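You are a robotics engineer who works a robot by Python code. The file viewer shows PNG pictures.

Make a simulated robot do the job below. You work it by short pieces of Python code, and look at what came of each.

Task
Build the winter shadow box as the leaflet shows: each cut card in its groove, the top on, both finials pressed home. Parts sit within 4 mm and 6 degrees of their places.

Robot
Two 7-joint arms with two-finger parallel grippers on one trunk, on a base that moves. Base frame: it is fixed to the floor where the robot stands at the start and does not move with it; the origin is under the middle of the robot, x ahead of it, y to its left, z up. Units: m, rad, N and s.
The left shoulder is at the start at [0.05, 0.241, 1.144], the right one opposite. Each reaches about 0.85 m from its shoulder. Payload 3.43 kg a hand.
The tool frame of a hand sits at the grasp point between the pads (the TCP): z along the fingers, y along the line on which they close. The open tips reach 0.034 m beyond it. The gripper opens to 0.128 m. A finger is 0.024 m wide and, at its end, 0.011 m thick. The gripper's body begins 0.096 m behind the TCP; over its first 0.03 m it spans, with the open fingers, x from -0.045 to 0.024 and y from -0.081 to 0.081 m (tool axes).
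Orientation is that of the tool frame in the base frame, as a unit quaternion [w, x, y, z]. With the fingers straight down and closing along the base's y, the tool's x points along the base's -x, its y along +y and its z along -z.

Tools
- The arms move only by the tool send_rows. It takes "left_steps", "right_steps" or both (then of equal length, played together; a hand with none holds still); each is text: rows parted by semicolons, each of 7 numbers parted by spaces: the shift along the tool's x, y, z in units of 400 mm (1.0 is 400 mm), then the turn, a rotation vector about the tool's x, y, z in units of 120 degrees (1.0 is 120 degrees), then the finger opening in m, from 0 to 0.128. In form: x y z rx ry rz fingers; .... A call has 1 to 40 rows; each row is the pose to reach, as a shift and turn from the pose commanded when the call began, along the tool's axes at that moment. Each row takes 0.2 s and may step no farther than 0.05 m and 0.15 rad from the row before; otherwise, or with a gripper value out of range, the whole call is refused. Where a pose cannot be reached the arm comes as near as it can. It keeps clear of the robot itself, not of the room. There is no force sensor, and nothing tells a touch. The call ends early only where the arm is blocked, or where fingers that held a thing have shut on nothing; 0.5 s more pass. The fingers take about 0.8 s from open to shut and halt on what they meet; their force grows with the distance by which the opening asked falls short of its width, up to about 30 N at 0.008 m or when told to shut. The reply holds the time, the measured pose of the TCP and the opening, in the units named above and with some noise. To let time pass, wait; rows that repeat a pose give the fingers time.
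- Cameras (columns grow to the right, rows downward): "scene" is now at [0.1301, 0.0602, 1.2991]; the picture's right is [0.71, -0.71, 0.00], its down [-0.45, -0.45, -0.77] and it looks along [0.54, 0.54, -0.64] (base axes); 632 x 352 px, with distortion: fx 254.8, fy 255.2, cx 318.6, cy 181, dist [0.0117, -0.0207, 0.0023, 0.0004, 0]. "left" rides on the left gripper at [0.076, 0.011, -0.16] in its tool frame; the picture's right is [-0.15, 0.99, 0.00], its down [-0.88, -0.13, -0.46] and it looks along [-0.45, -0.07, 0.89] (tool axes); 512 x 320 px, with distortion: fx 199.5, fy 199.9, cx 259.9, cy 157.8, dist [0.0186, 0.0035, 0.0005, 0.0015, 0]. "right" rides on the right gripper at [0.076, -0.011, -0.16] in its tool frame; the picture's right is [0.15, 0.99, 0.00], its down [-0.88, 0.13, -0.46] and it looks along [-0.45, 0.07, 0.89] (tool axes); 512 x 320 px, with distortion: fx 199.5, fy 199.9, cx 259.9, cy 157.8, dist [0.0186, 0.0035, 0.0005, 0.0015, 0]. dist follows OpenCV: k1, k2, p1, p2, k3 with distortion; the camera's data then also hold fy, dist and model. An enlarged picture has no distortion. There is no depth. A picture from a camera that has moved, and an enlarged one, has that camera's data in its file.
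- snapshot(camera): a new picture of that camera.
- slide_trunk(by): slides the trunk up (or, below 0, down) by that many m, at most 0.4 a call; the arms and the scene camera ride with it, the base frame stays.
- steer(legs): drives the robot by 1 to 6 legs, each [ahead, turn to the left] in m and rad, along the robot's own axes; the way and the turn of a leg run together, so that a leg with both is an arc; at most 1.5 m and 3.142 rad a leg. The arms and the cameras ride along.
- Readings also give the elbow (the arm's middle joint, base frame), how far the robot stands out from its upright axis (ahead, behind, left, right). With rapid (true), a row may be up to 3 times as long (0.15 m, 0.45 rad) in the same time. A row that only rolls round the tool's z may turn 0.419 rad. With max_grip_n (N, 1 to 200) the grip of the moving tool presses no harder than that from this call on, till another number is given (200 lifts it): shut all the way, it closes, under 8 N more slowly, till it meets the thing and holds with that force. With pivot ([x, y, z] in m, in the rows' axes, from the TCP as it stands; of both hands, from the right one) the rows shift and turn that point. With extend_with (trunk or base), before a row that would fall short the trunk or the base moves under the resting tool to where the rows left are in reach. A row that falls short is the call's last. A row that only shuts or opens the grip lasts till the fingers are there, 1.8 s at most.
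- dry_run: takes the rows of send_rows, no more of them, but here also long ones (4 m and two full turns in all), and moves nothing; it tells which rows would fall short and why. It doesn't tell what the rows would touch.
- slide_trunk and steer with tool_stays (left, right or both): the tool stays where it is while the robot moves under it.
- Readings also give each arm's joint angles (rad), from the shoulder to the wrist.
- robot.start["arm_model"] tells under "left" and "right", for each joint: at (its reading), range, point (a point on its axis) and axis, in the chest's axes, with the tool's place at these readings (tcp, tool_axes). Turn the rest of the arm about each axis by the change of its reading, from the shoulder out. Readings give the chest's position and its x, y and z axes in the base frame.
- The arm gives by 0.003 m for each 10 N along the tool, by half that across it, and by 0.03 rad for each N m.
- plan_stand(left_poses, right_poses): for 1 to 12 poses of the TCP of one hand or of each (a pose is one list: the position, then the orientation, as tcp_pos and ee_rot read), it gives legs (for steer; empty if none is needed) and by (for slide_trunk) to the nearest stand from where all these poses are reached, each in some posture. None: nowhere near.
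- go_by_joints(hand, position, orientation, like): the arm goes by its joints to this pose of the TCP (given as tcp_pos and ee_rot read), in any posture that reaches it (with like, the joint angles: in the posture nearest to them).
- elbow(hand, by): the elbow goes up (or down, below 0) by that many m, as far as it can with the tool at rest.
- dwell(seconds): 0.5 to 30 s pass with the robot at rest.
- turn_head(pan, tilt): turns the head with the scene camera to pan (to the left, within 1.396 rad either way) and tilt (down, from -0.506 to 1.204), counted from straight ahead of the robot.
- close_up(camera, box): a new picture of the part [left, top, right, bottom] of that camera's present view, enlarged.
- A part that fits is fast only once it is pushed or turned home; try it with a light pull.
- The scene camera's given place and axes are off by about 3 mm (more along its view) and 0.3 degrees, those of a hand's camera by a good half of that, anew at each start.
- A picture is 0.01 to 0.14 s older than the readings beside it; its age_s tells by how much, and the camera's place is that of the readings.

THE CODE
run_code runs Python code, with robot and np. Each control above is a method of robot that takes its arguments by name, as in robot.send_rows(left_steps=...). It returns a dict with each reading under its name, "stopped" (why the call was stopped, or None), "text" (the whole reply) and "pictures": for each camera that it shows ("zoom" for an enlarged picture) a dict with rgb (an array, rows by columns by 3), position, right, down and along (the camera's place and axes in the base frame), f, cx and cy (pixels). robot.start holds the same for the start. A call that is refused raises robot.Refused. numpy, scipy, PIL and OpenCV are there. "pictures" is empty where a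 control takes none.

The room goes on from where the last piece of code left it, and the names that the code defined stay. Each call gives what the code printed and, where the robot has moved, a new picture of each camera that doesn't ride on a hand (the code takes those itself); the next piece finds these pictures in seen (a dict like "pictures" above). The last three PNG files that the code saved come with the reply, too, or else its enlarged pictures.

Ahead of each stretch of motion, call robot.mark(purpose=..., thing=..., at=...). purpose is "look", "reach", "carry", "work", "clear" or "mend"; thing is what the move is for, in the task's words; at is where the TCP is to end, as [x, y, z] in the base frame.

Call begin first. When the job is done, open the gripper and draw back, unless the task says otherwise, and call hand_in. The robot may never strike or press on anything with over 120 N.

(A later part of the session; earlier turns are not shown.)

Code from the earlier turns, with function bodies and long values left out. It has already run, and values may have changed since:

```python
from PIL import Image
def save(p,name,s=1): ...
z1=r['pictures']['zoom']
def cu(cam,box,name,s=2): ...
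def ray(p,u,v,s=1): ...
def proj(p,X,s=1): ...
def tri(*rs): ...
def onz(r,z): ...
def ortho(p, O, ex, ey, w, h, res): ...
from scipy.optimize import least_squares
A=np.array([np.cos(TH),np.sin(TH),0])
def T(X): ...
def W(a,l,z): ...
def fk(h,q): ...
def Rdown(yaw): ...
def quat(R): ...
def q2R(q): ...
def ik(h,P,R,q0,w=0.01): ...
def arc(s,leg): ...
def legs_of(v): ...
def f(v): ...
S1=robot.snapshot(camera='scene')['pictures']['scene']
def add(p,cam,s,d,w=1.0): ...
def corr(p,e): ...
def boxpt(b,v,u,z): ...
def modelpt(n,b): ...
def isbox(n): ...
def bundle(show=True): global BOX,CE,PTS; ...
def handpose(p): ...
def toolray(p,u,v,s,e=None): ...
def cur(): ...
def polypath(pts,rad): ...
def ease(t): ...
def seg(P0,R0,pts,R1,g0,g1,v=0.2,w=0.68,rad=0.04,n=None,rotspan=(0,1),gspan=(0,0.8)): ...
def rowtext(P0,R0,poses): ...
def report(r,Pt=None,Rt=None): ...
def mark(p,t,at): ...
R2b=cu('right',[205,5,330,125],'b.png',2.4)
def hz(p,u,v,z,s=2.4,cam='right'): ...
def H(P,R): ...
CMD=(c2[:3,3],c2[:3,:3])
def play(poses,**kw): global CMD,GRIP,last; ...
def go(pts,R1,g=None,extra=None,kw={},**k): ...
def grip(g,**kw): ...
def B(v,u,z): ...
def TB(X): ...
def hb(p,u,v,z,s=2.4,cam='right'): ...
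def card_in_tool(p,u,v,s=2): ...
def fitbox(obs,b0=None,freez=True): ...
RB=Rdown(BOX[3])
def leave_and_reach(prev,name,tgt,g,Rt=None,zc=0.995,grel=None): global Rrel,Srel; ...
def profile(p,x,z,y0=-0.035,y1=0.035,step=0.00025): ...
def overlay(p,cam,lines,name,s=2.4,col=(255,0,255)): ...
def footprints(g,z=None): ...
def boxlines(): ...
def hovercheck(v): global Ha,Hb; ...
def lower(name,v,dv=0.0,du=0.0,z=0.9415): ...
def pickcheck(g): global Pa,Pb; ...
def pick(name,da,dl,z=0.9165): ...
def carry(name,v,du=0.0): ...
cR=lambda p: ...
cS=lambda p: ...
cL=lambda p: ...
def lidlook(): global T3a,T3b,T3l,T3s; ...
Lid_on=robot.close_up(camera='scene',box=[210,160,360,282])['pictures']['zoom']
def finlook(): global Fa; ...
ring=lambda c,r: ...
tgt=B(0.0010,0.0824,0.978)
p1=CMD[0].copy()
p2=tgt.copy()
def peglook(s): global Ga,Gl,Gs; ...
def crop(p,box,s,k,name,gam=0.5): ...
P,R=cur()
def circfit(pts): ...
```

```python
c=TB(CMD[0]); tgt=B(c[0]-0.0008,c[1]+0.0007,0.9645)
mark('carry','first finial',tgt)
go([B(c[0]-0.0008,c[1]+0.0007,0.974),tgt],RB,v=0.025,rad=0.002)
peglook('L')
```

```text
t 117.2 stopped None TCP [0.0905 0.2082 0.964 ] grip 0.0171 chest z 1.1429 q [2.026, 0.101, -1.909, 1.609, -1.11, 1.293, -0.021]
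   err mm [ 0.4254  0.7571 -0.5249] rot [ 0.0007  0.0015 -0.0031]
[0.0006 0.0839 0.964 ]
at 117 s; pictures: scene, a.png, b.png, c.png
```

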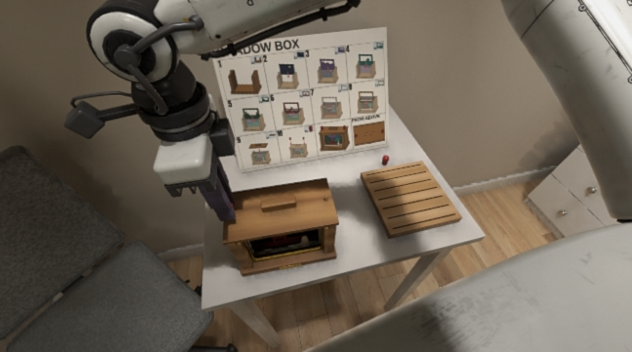

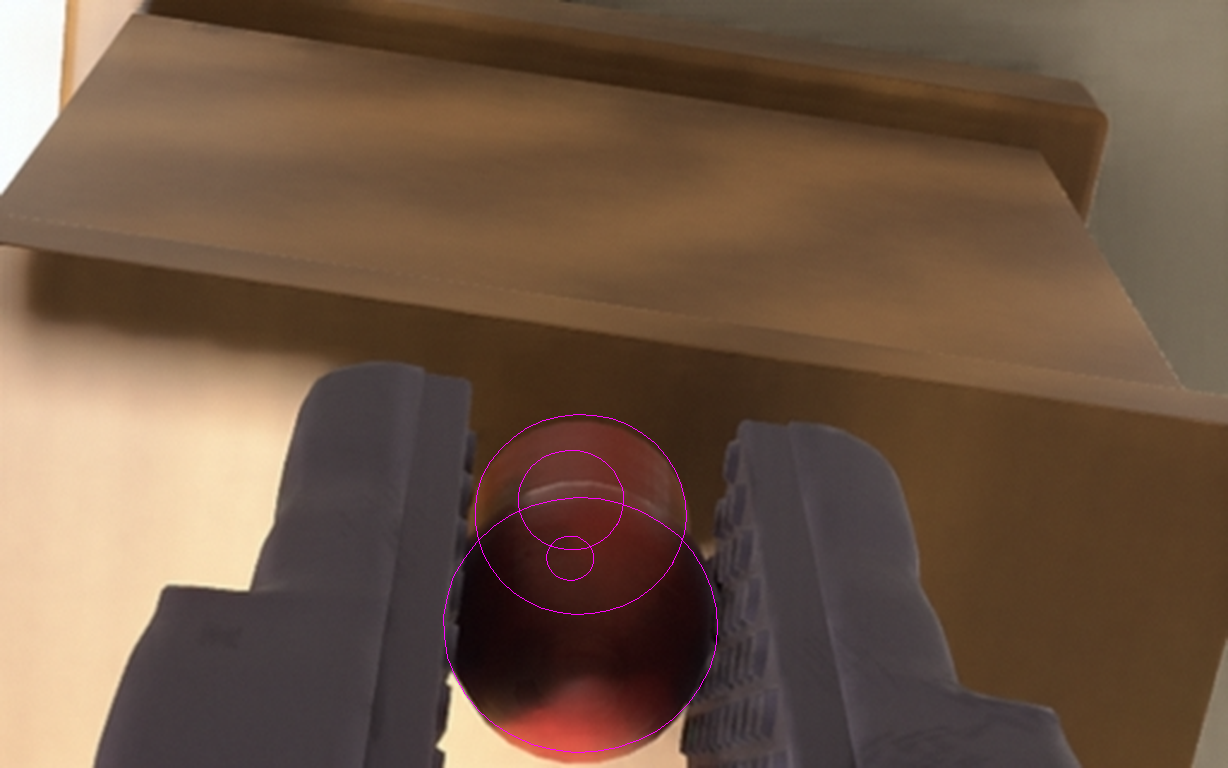

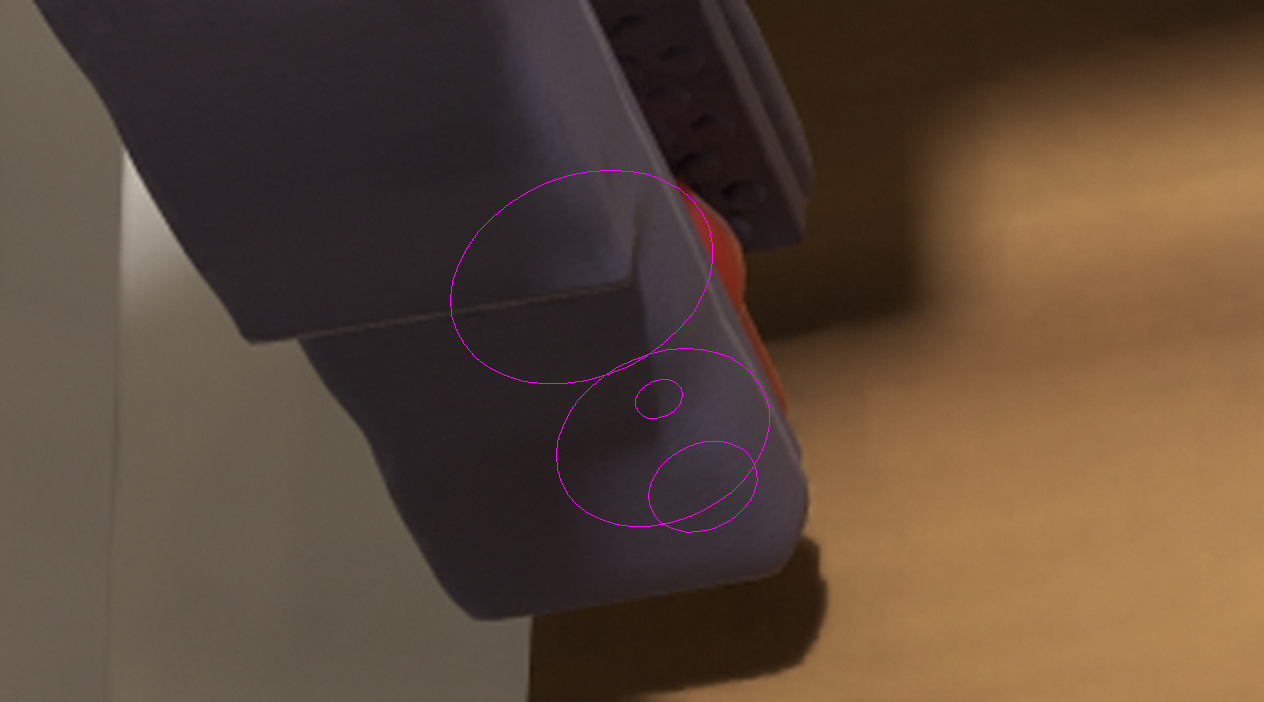

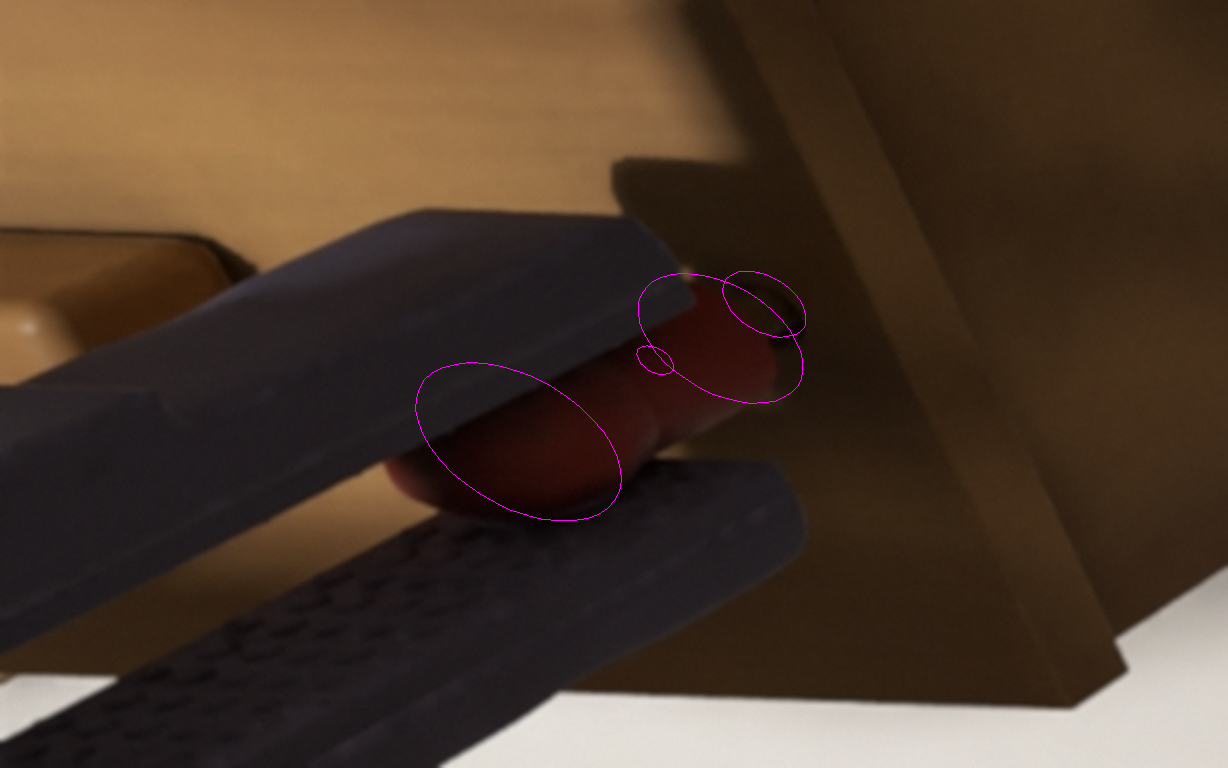

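```python
tgt=CMD[0].copy(); tgt[2]=0.9495
mark('work','first finial',B(0,0.0827,0.957))
go([tgt],RB,v=0.02)
peglook('L')
```

```text
t 118.6 stopped None TCP [0.0893 0.2082 0.9545] grip 0.0172 chest z 1.1432 q [2.012, 0.099, -1.92, 1.614, -1.129, 1.276, -0.012]
   err mm [-0.7543  0.8165  5.0101] rot [-0.0025  0.0042 -0.001 ]
[-0.0006  0.0839  0.9545]
at 119 s; pictures: scene, a.png, b.png, c.png
```

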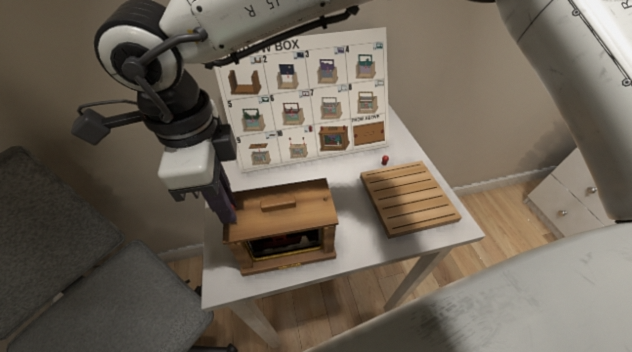

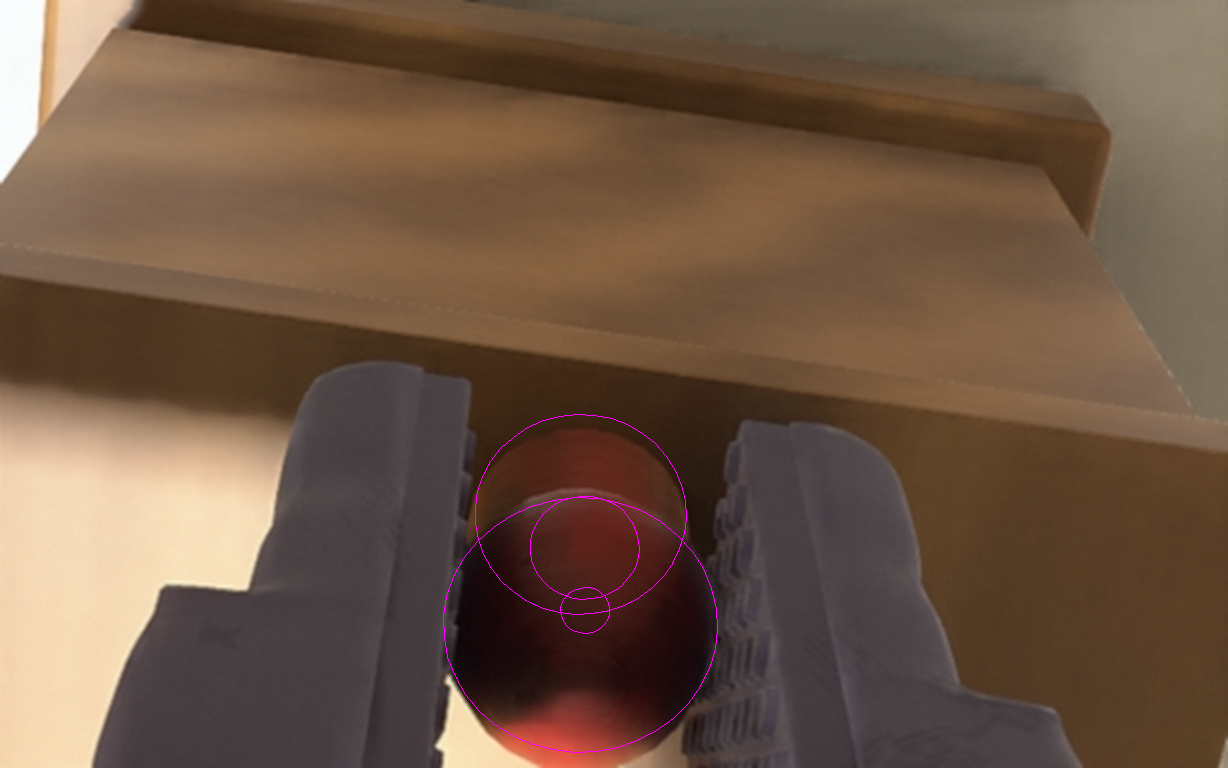

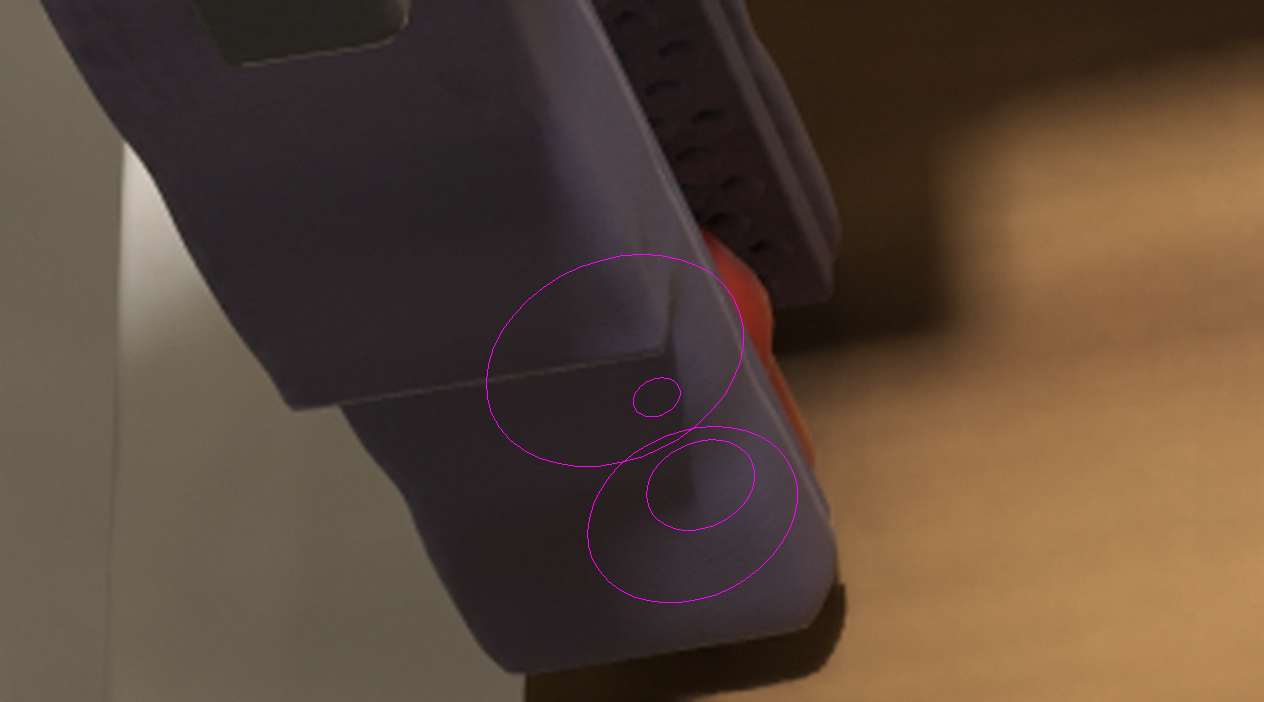

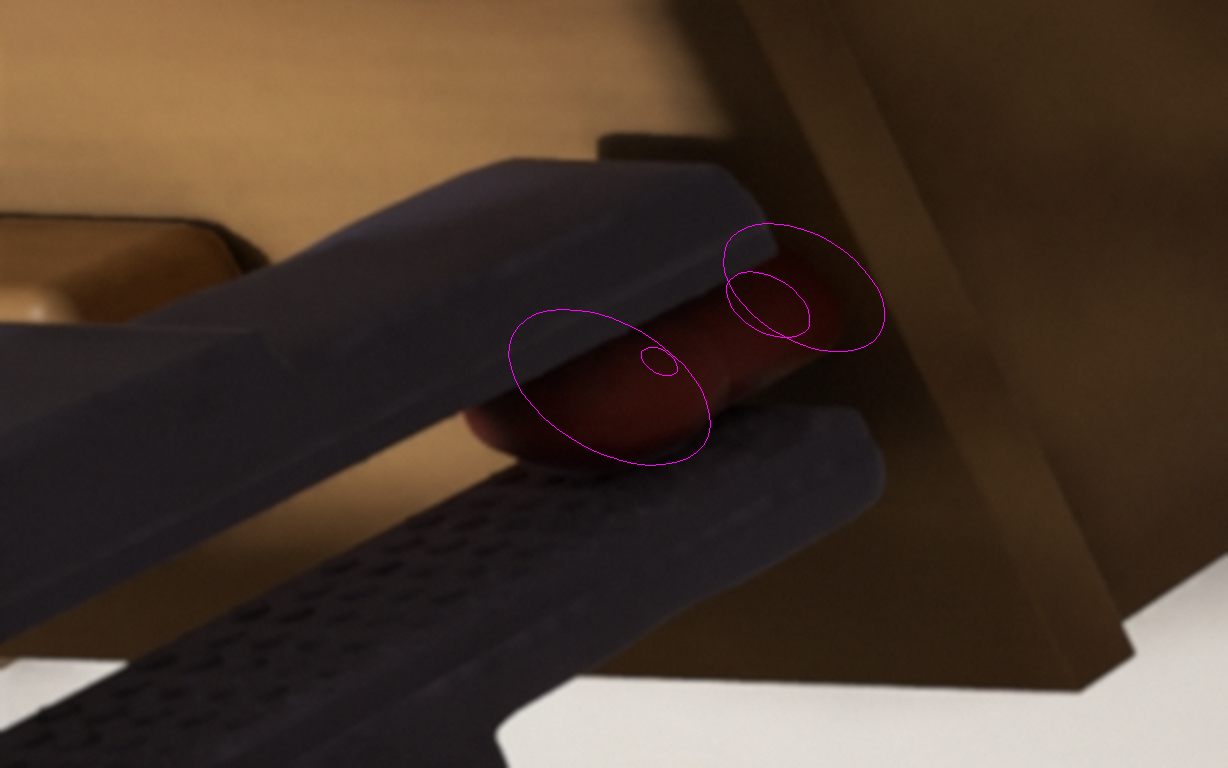

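```python
Pr=robot.close_up(camera='scene',box=[210,160,360,282])['pictures']['zoom']
def fulllines():
    L=[[B(v,u,0.9139) for v,u in [(-.051,.095),(.051,.095),(.051,-.095),(-.051,-.095),(-.051,.095)]]]
    L+=[[B(-.0502,s*.0896,.9058),B(-.0502,s*.0896,.80),B(-.0502,s*.07,.80)] for s in (1,-1)]
    L+=[[B(.0502,.0896,.9058),B(.0502,.0896,.80),B(-.0502,.0896,.80)]]
    L+=[ring(modelpt('pegR',BOX),.0017)]
    return L
overlay(Lid_on,'scene',fulllines(),'a.png',2); overlay(Pr,'scene',fulllines(),'b.png',2)
Prl=robot.close_up(camera='left',box=[0,105,120,190])['pictures']['zoom']; overlay(Prl,'left',fulllines(),'c.png')
print(last['text'])
```

```text
time: 118.6
left_tcp_pos: [0.1199, 1.0904, 1.1197]
left_ee_rot: [0.001, -0.263, 0.965, 0.0]
left_grip_width: 0.1279
left_joint angles: [0.079, 2.154, 0.082, 1.674, 2.168, -1.66, 0.134]
left_elbow: [-0.1461, 0.9616, 1.3163]
right_tcp_pos: [0.3945, 0.7332, 0.9558]
right_ee_rot: [0.002, 0.576, 0.818, 0.002]
right_grip_width: 0.0172
right_joint angles: [2.012, 0.099, -1.92, 1.614, -1.129, 1.276, -0.012]
right_elbow: [0.4694, 0.453, 1.2716]
right joints allow a turn about the tool's z of: [3.491, -2.967]
trunk travel left (down, up): [-0.315, 0.086]
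robot x, y, heading: [0.0563, 0.5026, 0.532]
stands out: [0.477, 0.28, 0.564, 0.312]
chest position: [0.0558, 0.5017, 1.1432]
chest axes: [[0.8623, 0.5064, 0.0011], [-0.5064, 0.8623, 0.0003], [-0.0008, -0.0008, 1.0]]
head pan, tilt: [-0.379, 0.88]
at 119 s; pictures: a.png, b.png, c.png
```

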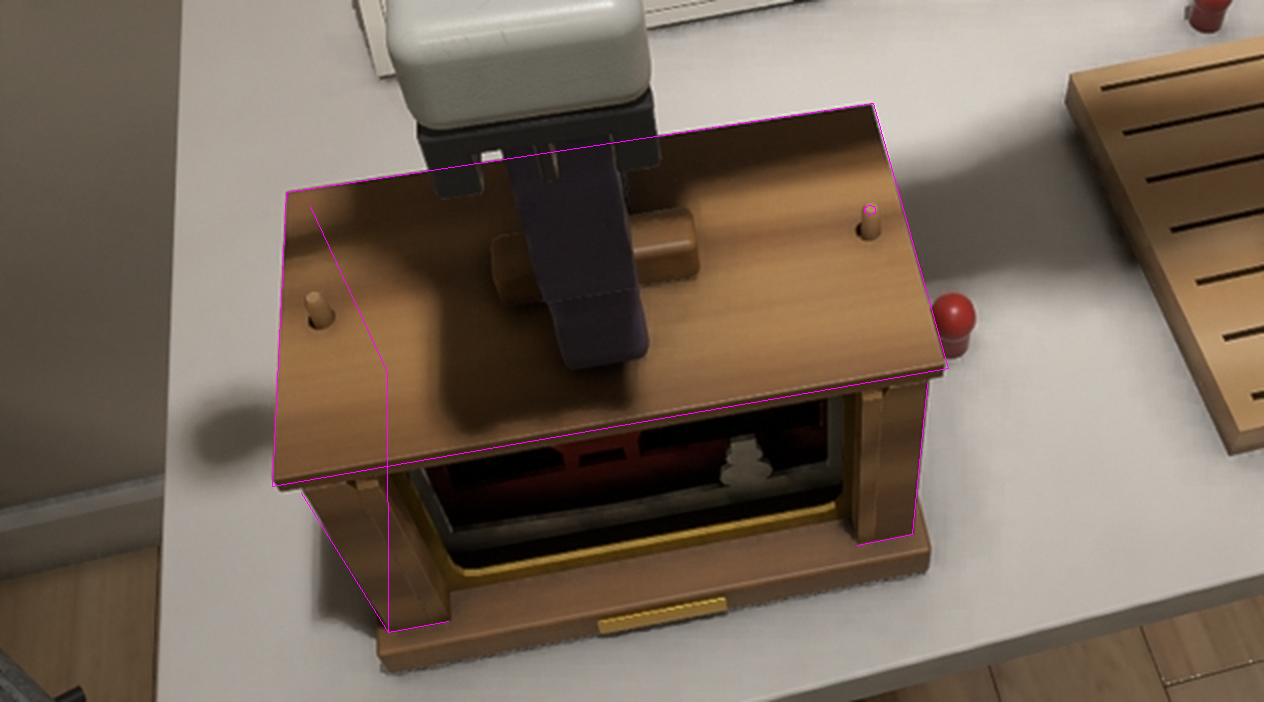

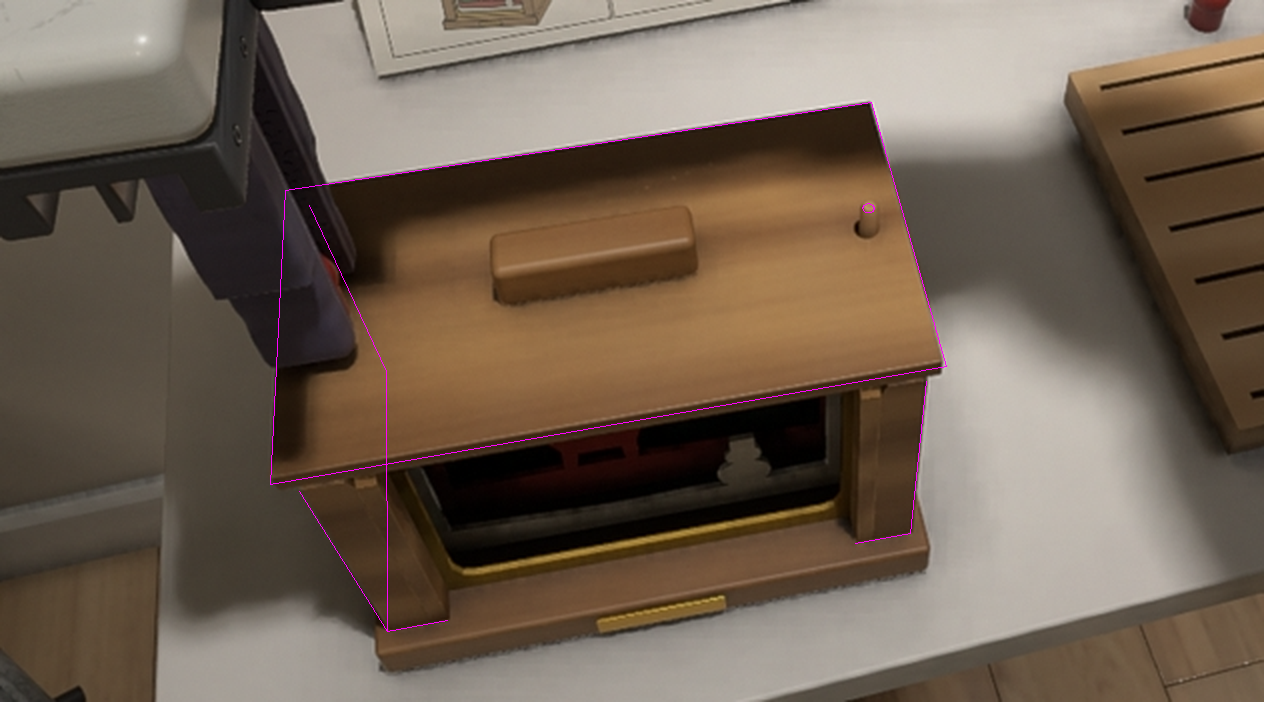

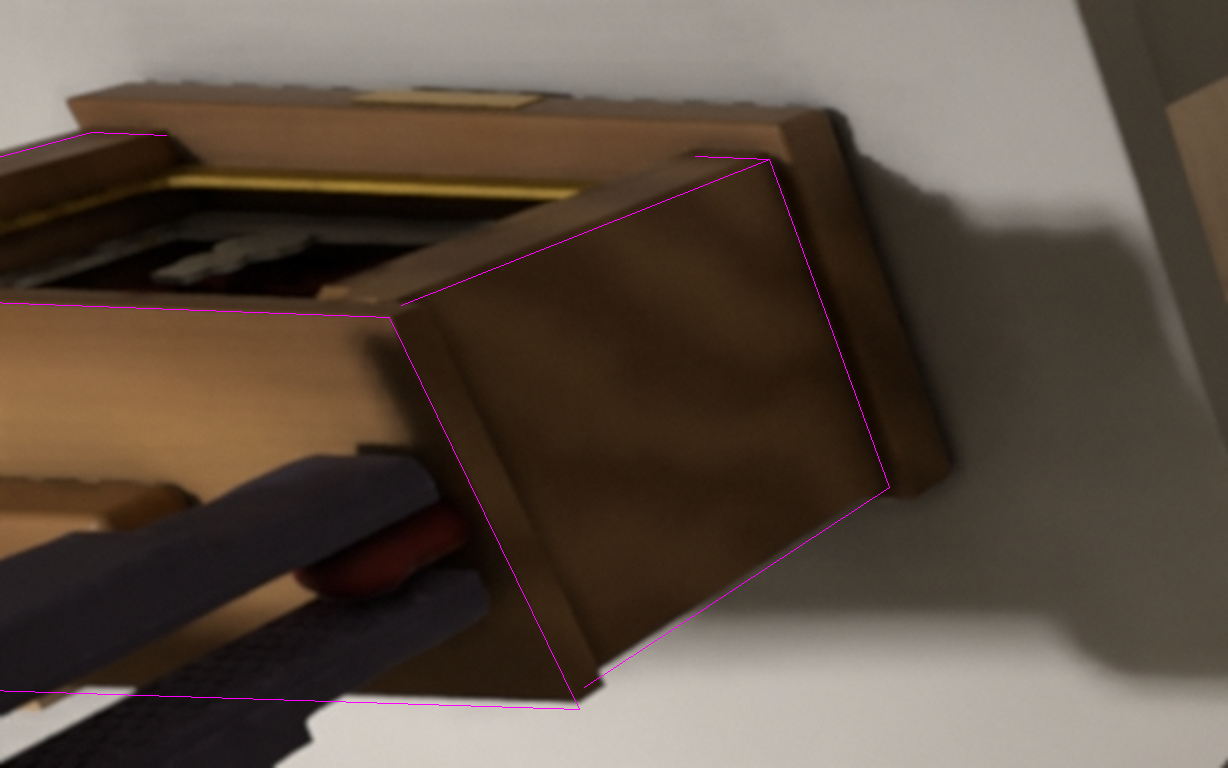

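```python
crop(Gl,(640,170,1000,470),2.4,3,'a.png'); crop(Ga,(440,330,740,560),2.4,4,'b.png')
print('lid corner now',hb(Gl,1081,691,.9139,2.4,'left'))
P,R=cur()
print('lid edge in tool',[onz(toolray(Ga,u,v,2.4),dz) for dz in (0.040,0.042) for u,v in [(600,362)]])
print('foot edge',[onz(toolray(Ga,590,429,2.4),dz) for dz in (0.040,0.042)])
```

```text
lid corner now [0.049  0.0961 0.9139]
lid edge in tool [array([ 0.0129, -0.0005,  0.04  ]), array([ 0.0123, -0.0004,  0.042 ])]
foot edge [array([ 0.0079, -0.0005,  0.04  ]), array([ 0.0072, -0.0004,  0.042 ])]
at 119 s; pictures: a.png, b.png
```

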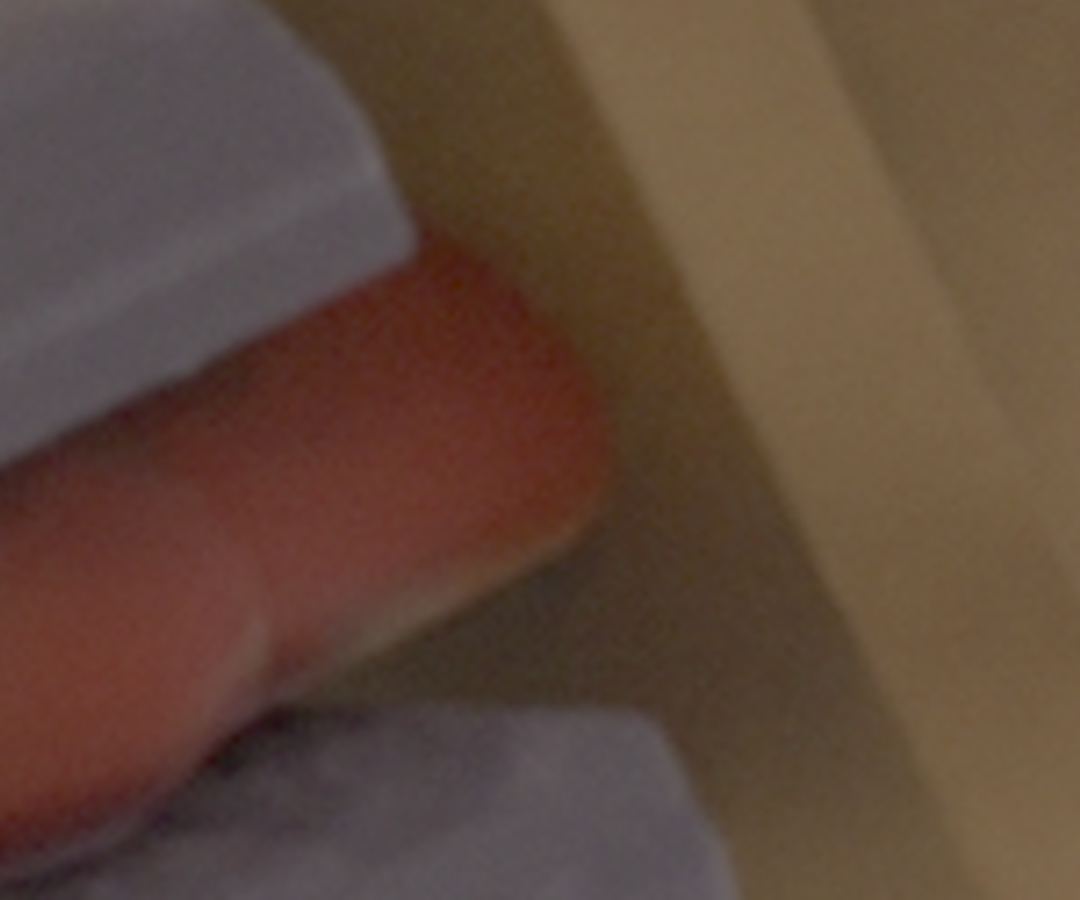

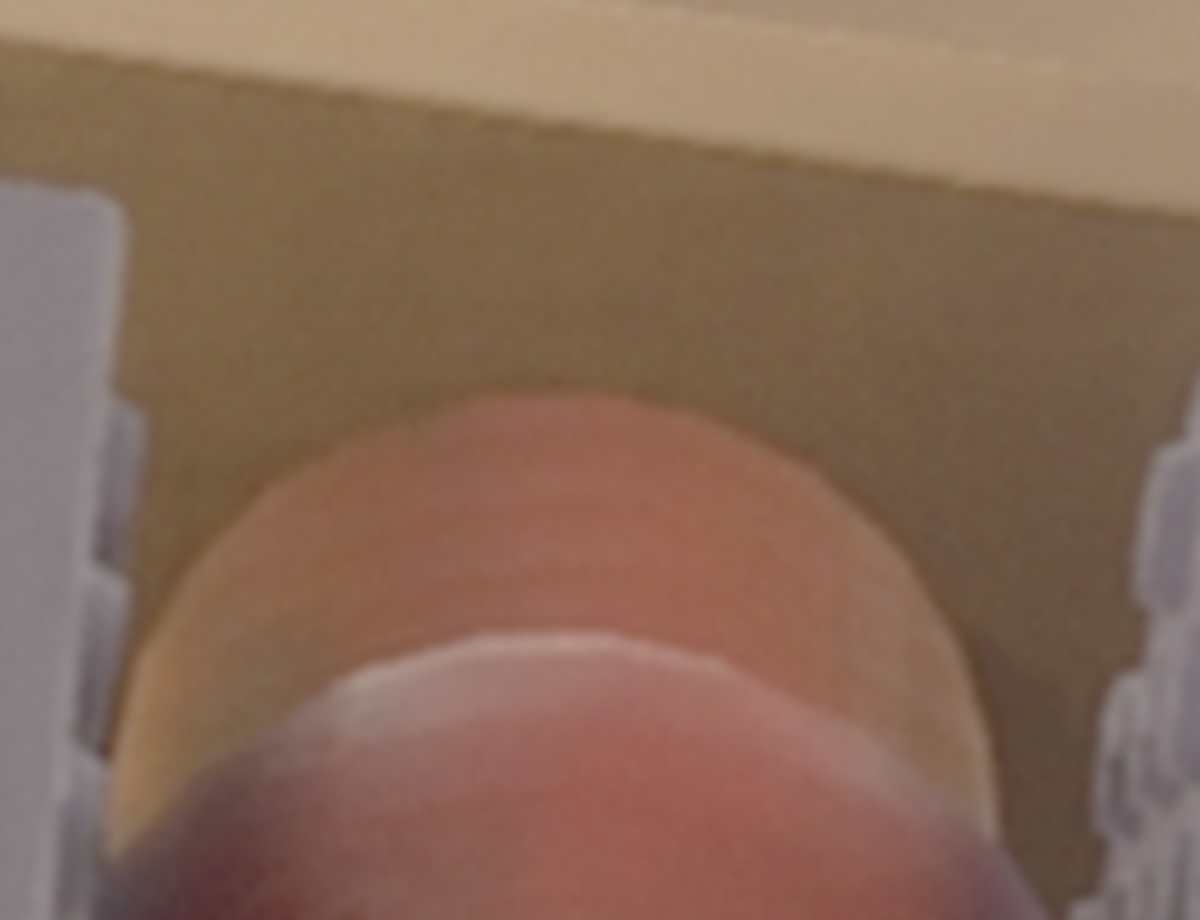

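```python
e=[hb(Gl,640+u/3,170+v/3,.9139,2.4,'left') for u,v in [(548,0),(690,295),(840,600),(1000,900)]]
f=[hb(Gl,640+u/3,170+v/3,.9139,2.4,'left') for u,v in [(450,238),(520,290),(560,335),(585,372),(606,410),(615,465),(590,520)]]
print(np.array(e)); print(np.array(f))
o,d=ray(cL(Gl),835,293,2.4); print(TB(o+d)-TB(o))
```

```text
[[-0.0166  0.0954  0.9139]
 [-0.0049  0.0953  0.9139]
 [ 0.0075  0.0954  0.9139]
 [ 0.02    0.096   0.9139]]
[[-0.0069  0.0879  0.9139]
 [-0.0049  0.0894  0.9139]
 [-0.0031  0.0901  0.9139]
 [-0.0016  0.0903  0.9139]
 [-0.0001  0.0904  0.9139]
 [ 0.0022  0.0898  0.9139]
 [ 0.0045  0.0879  0.9139]]
[ 0.3629 -0.7012 -0.6137]
at 119 s; pictures: none, as the robot has not moved
```

```python
tgt=CMD[0].copy(); tgt[2]=0.9560
mark('work','first finial',tgt+[0,0,0.005])
go([tgt],RB,n=2)
peglook('L'); Ga0,Gl0=Ga,Gl
tgt=tgt+[0,0,0.005]
z0=CMD[0].copy()
play([(z0+[0,0,dz],RB,0.0) for dz in (0.0003,0.0012,0.003,0.0045,0.005)],max_grip_n=2)
peglook('L')
crop(Ga0,(280,230,880,760),2.4,1,'t1.png'); crop(Ga,(280,230,880,760),2.4,1,'t2.png')
save(np.hstack([np.array(Image.open('t1.png')),np.array(Image.open('t2.png'))]),'a.png')
crop(Gl0,(400,100,1000,600),2.4,1,'t1.png'); crop(Gl,(400,100,1000,600),2.4,1,'t2.png')
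save(np.hstack([np.array(Image.open('t1.png')),np.array(Image.open('t2.png'))]),'b.png')
import os; os.remove('t1.png'); os.remove('t2.png')
Pr=robot.close_up(camera='scene',box=[210,160,360,282])['pictures']['zoom']; overlay(Pr,'scene',fulllines(),'c.png',2)
```

```text
t 119.3 stopped None TCP [0.0901 0.2067 0.9563] grip 0.0171 chest z 1.143 q [2.012, 0.099, -1.918, 1.614, -1.126, 1.279, -0.014]
   err mm [ 0.0552 -0.7639  0.3375] rot [ 0.      0.0035 -0.0039]
[0.0003 0.0823 0.9563]
t 120.5 stopped None TCP [0.09   0.2072 0.9584] grip 0.0182 chest z 1.1433 q [2.014, 0.101, -1.913, 1.611, -1.117, 1.288, -0.019]
   err mm [-0.0477 -0.1878 -2.6309] rot [ 0.0047  0.0024 -0.0013]
[0.0002 0.0829 0.9584]
at 121 s; pictures: scene, a.png, b.png, c.png
```

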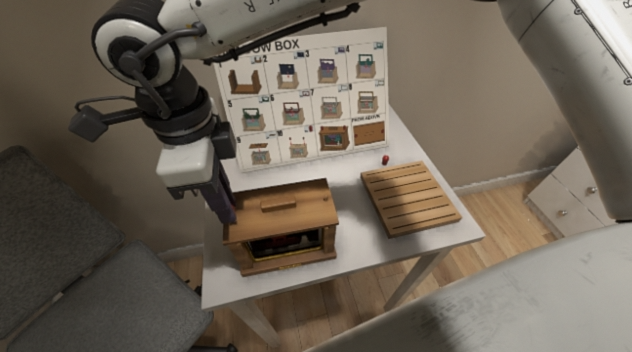

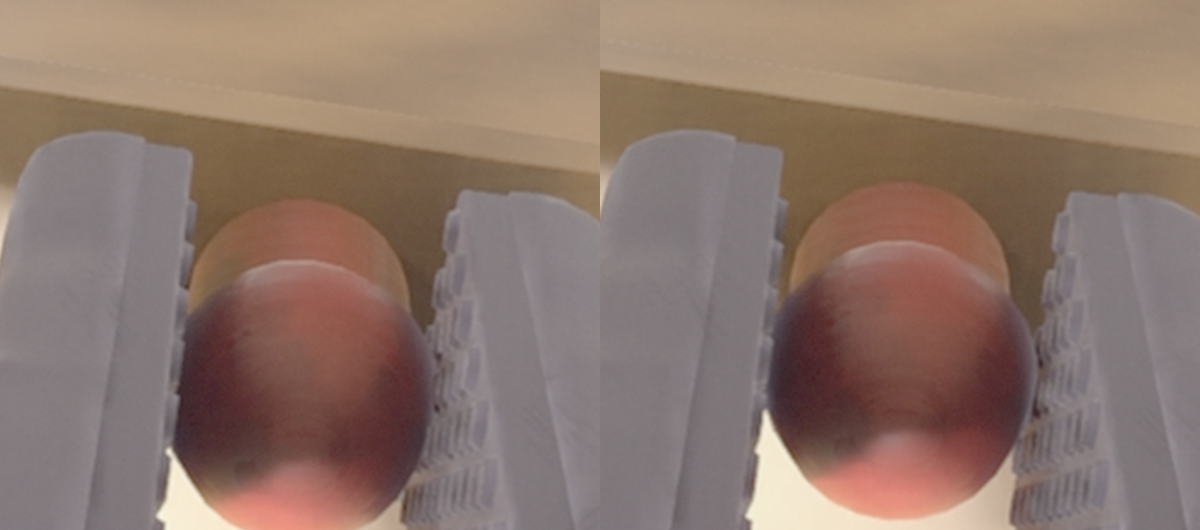

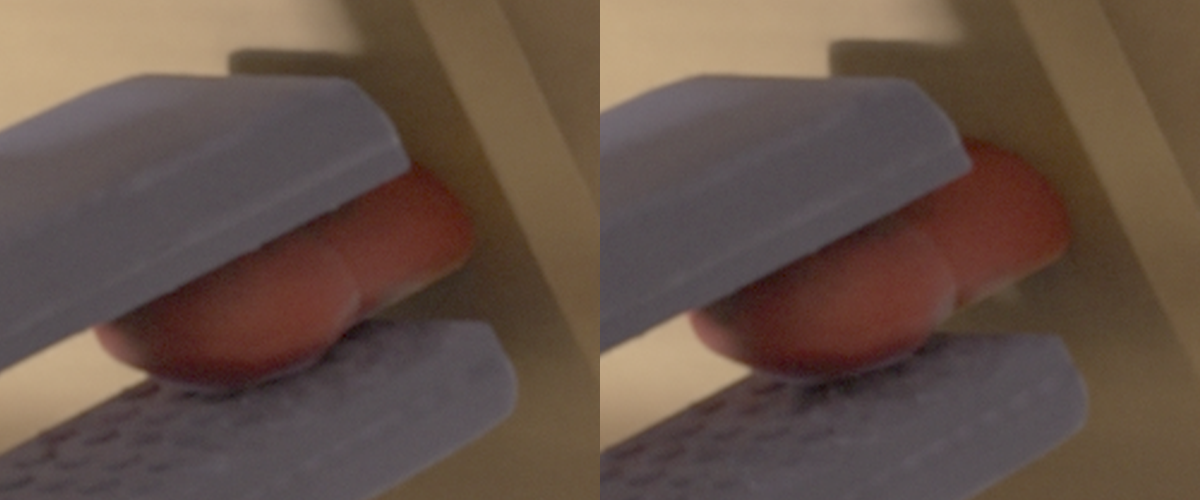

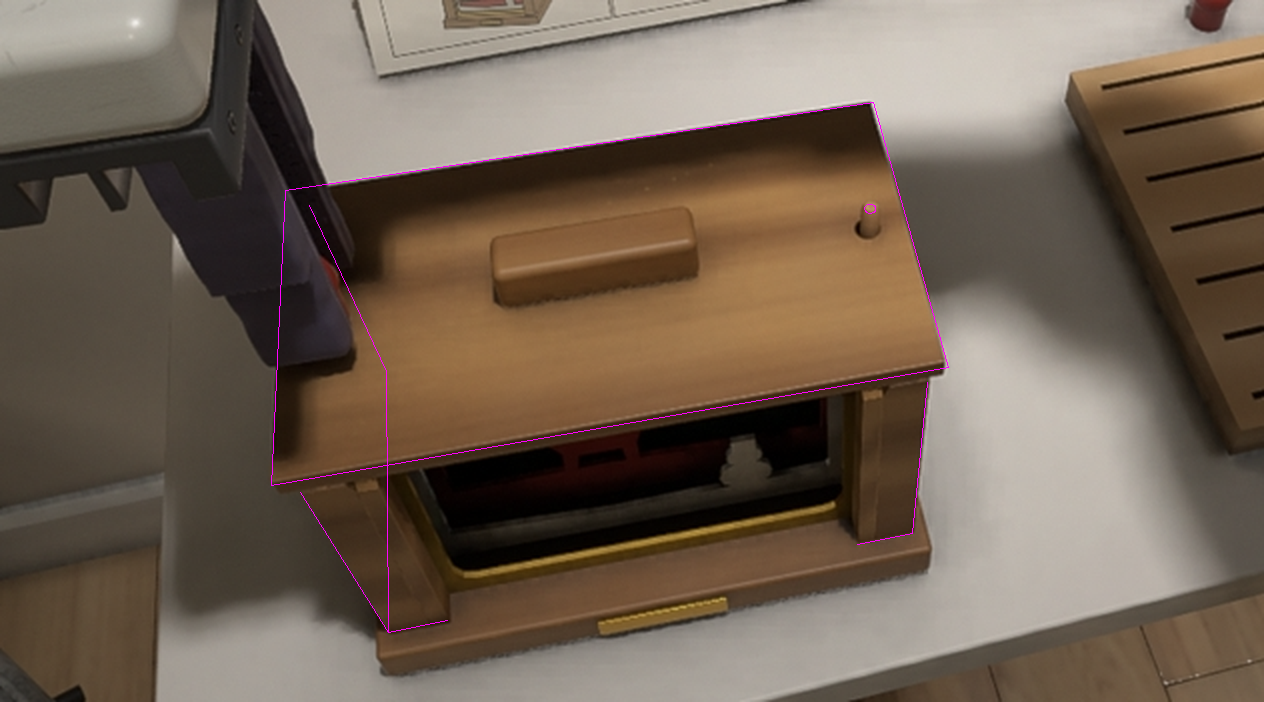

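```python
rb=hz(R2b,688,262,.797); lt=T(tri(ray(cS(S1),209,42),ray(cS(z1),142,27))[0]); print('rack back',rb,'leaflet top',lt)
assert rb[0]<0.2215 and 0.30+(lt[0]-0.30)*(0.917-0.785)/(lt[2]-0.785)>0.35
mark('clear','first finial',CMD[0])
grip(0.028,max_grip_n=200)
tgt=W(0.2495,-0.1712,0.8235)
p1=CMD[0].copy(); p1[2]=1.0; p2=tgt.copy(); p2[2]=0.975
mark('reach','second finial',tgt)
go([p1,p2,tgt],RB,v=0.2,rad=[(0.02,0.04),(0.10,0.10)])
finlook(); Fs=cu('scene',[210,100,430,282],'b.png',2)
```

```text
rack back [ 0.2185 -0.0902  0.797 ] leaflet top [0.4565 0.2074 1.0475]
t 121.3 stopped None TCP [0.0916 0.2084 0.9581] grip 0.0285 chest z 1.1433 q [2.018, 0.099, -1.911, 1.609, -1.121, 1.288, -0.016]
   err mm [ 1.4759  1.0109 -2.9116] rot [-0.0009  0.0029 -0.0018]
t 126.2 stopped None TCP [ 0.2477 -0.1716  0.8217] grip 0.0285 chest z 1.1439 q [1.759, 0.887, -2.15, 1.405, -1.368, 1.166, -0.942]
   err mm [-1.8059 -0.4008 -1.7877] rot [-0.0012  0.0053 -0.0014]
at 126 s; pictures: scene, a.png, b.png
```

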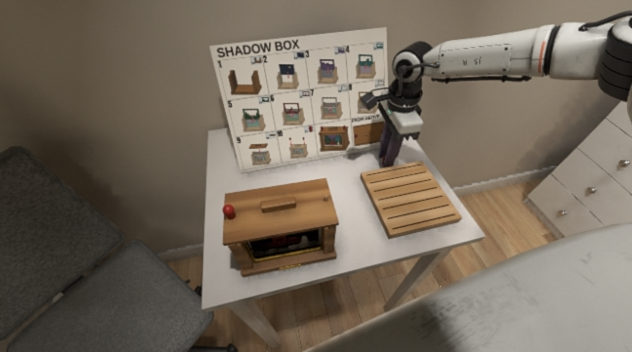

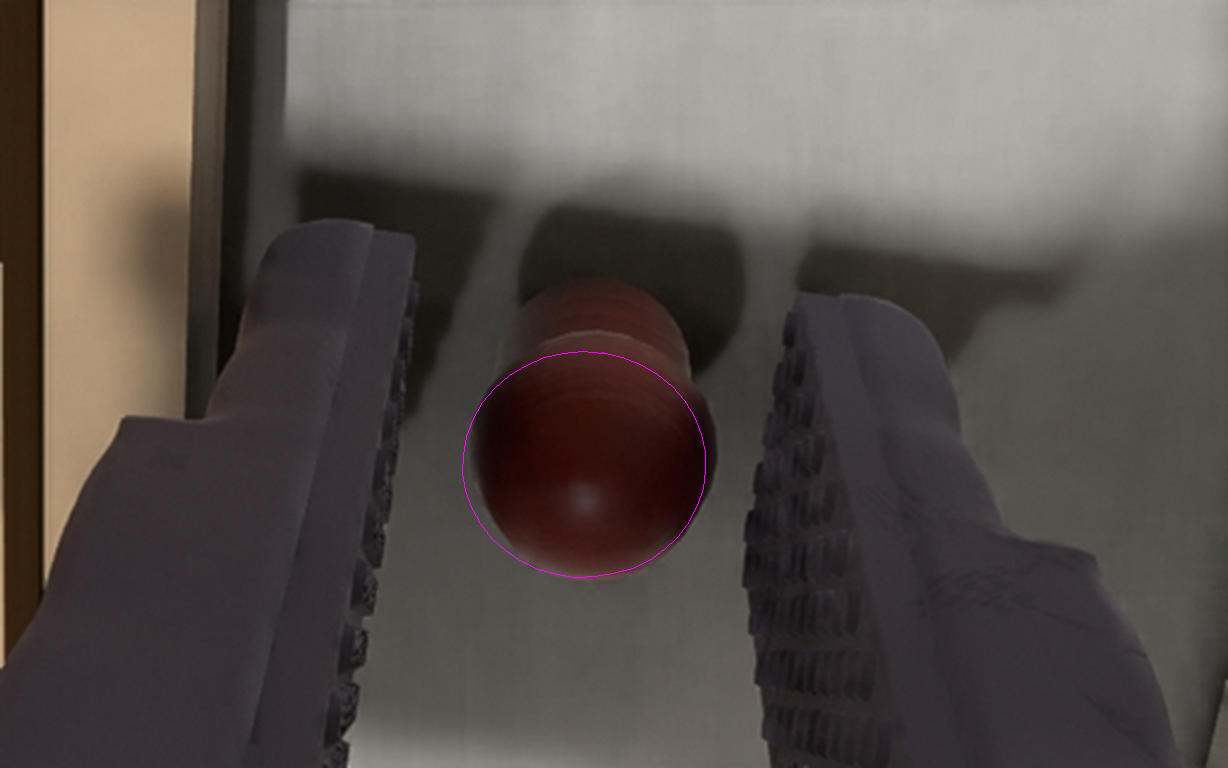

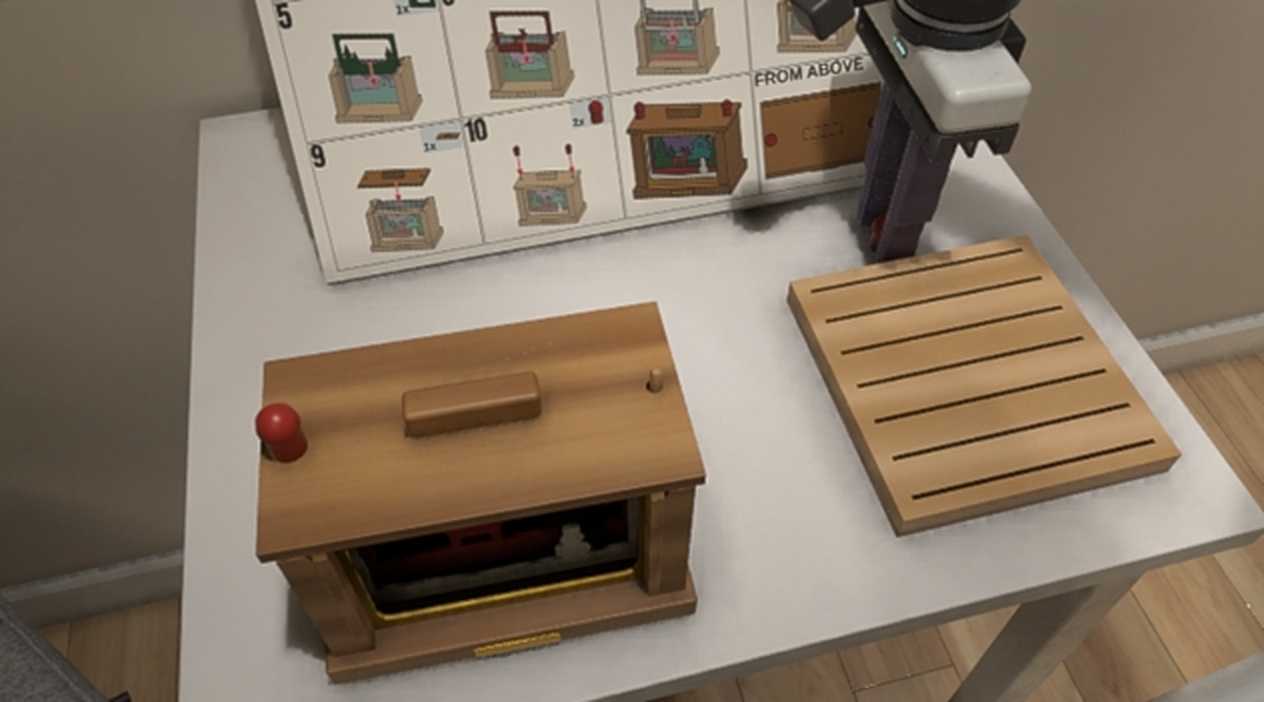

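```python
PegR=robot.close_up(camera='scene',box=[298,183,354,214])['pictures']['zoom']
tgt=CMD[0]+0.0007*A
mark('reach','second finial',tgt)
r=play([(tgt,RB,0.025),(tgt,RB,0.0)])
if 0.015<r['right_grip_width']<0.019:
    tgt=B(0.0005,-0.0829,0.978)
    p1=CMD[0].copy(); p1[2]=0.99; p2=tgt.copy(); p2[2]=0.998
    mark('carry','second finial',tgt)
    go([p1,p2,tgt],RB,v=0.18,rad=[(0.13,0.11),(0.05,0.018)])
    peglook('R'); overlay(PegR,'scene',fulllines(),'c.png',2)
```

```text
t 126.9 stopped None TCP [ 0.2503 -0.1706  0.8218] grip 0.0169 chest z 1.1439 q [1.758, 0.883, -2.149, 1.4, -1.367, 1.168, -0.942]
   err mm [ 0.0726  0.627  -1.6667] rot [-0.0012  0.0037 -0.0011]
t 131.0 stopped None TCP [0.079  0.0405 0.9761] grip 0.0169 chest z 1.1437 q [2.138, 0.635, -1.979, 2.049, -1.185, 1.332, -0.11]
   err mm [-1.9844 -1.1871 -1.9313] rot [ 0.0006  0.0016 -0.0014]
[-0.0014 -0.0842  0.9761]
at 131 s; pictures: scene, a.png, b.png, c.png
```

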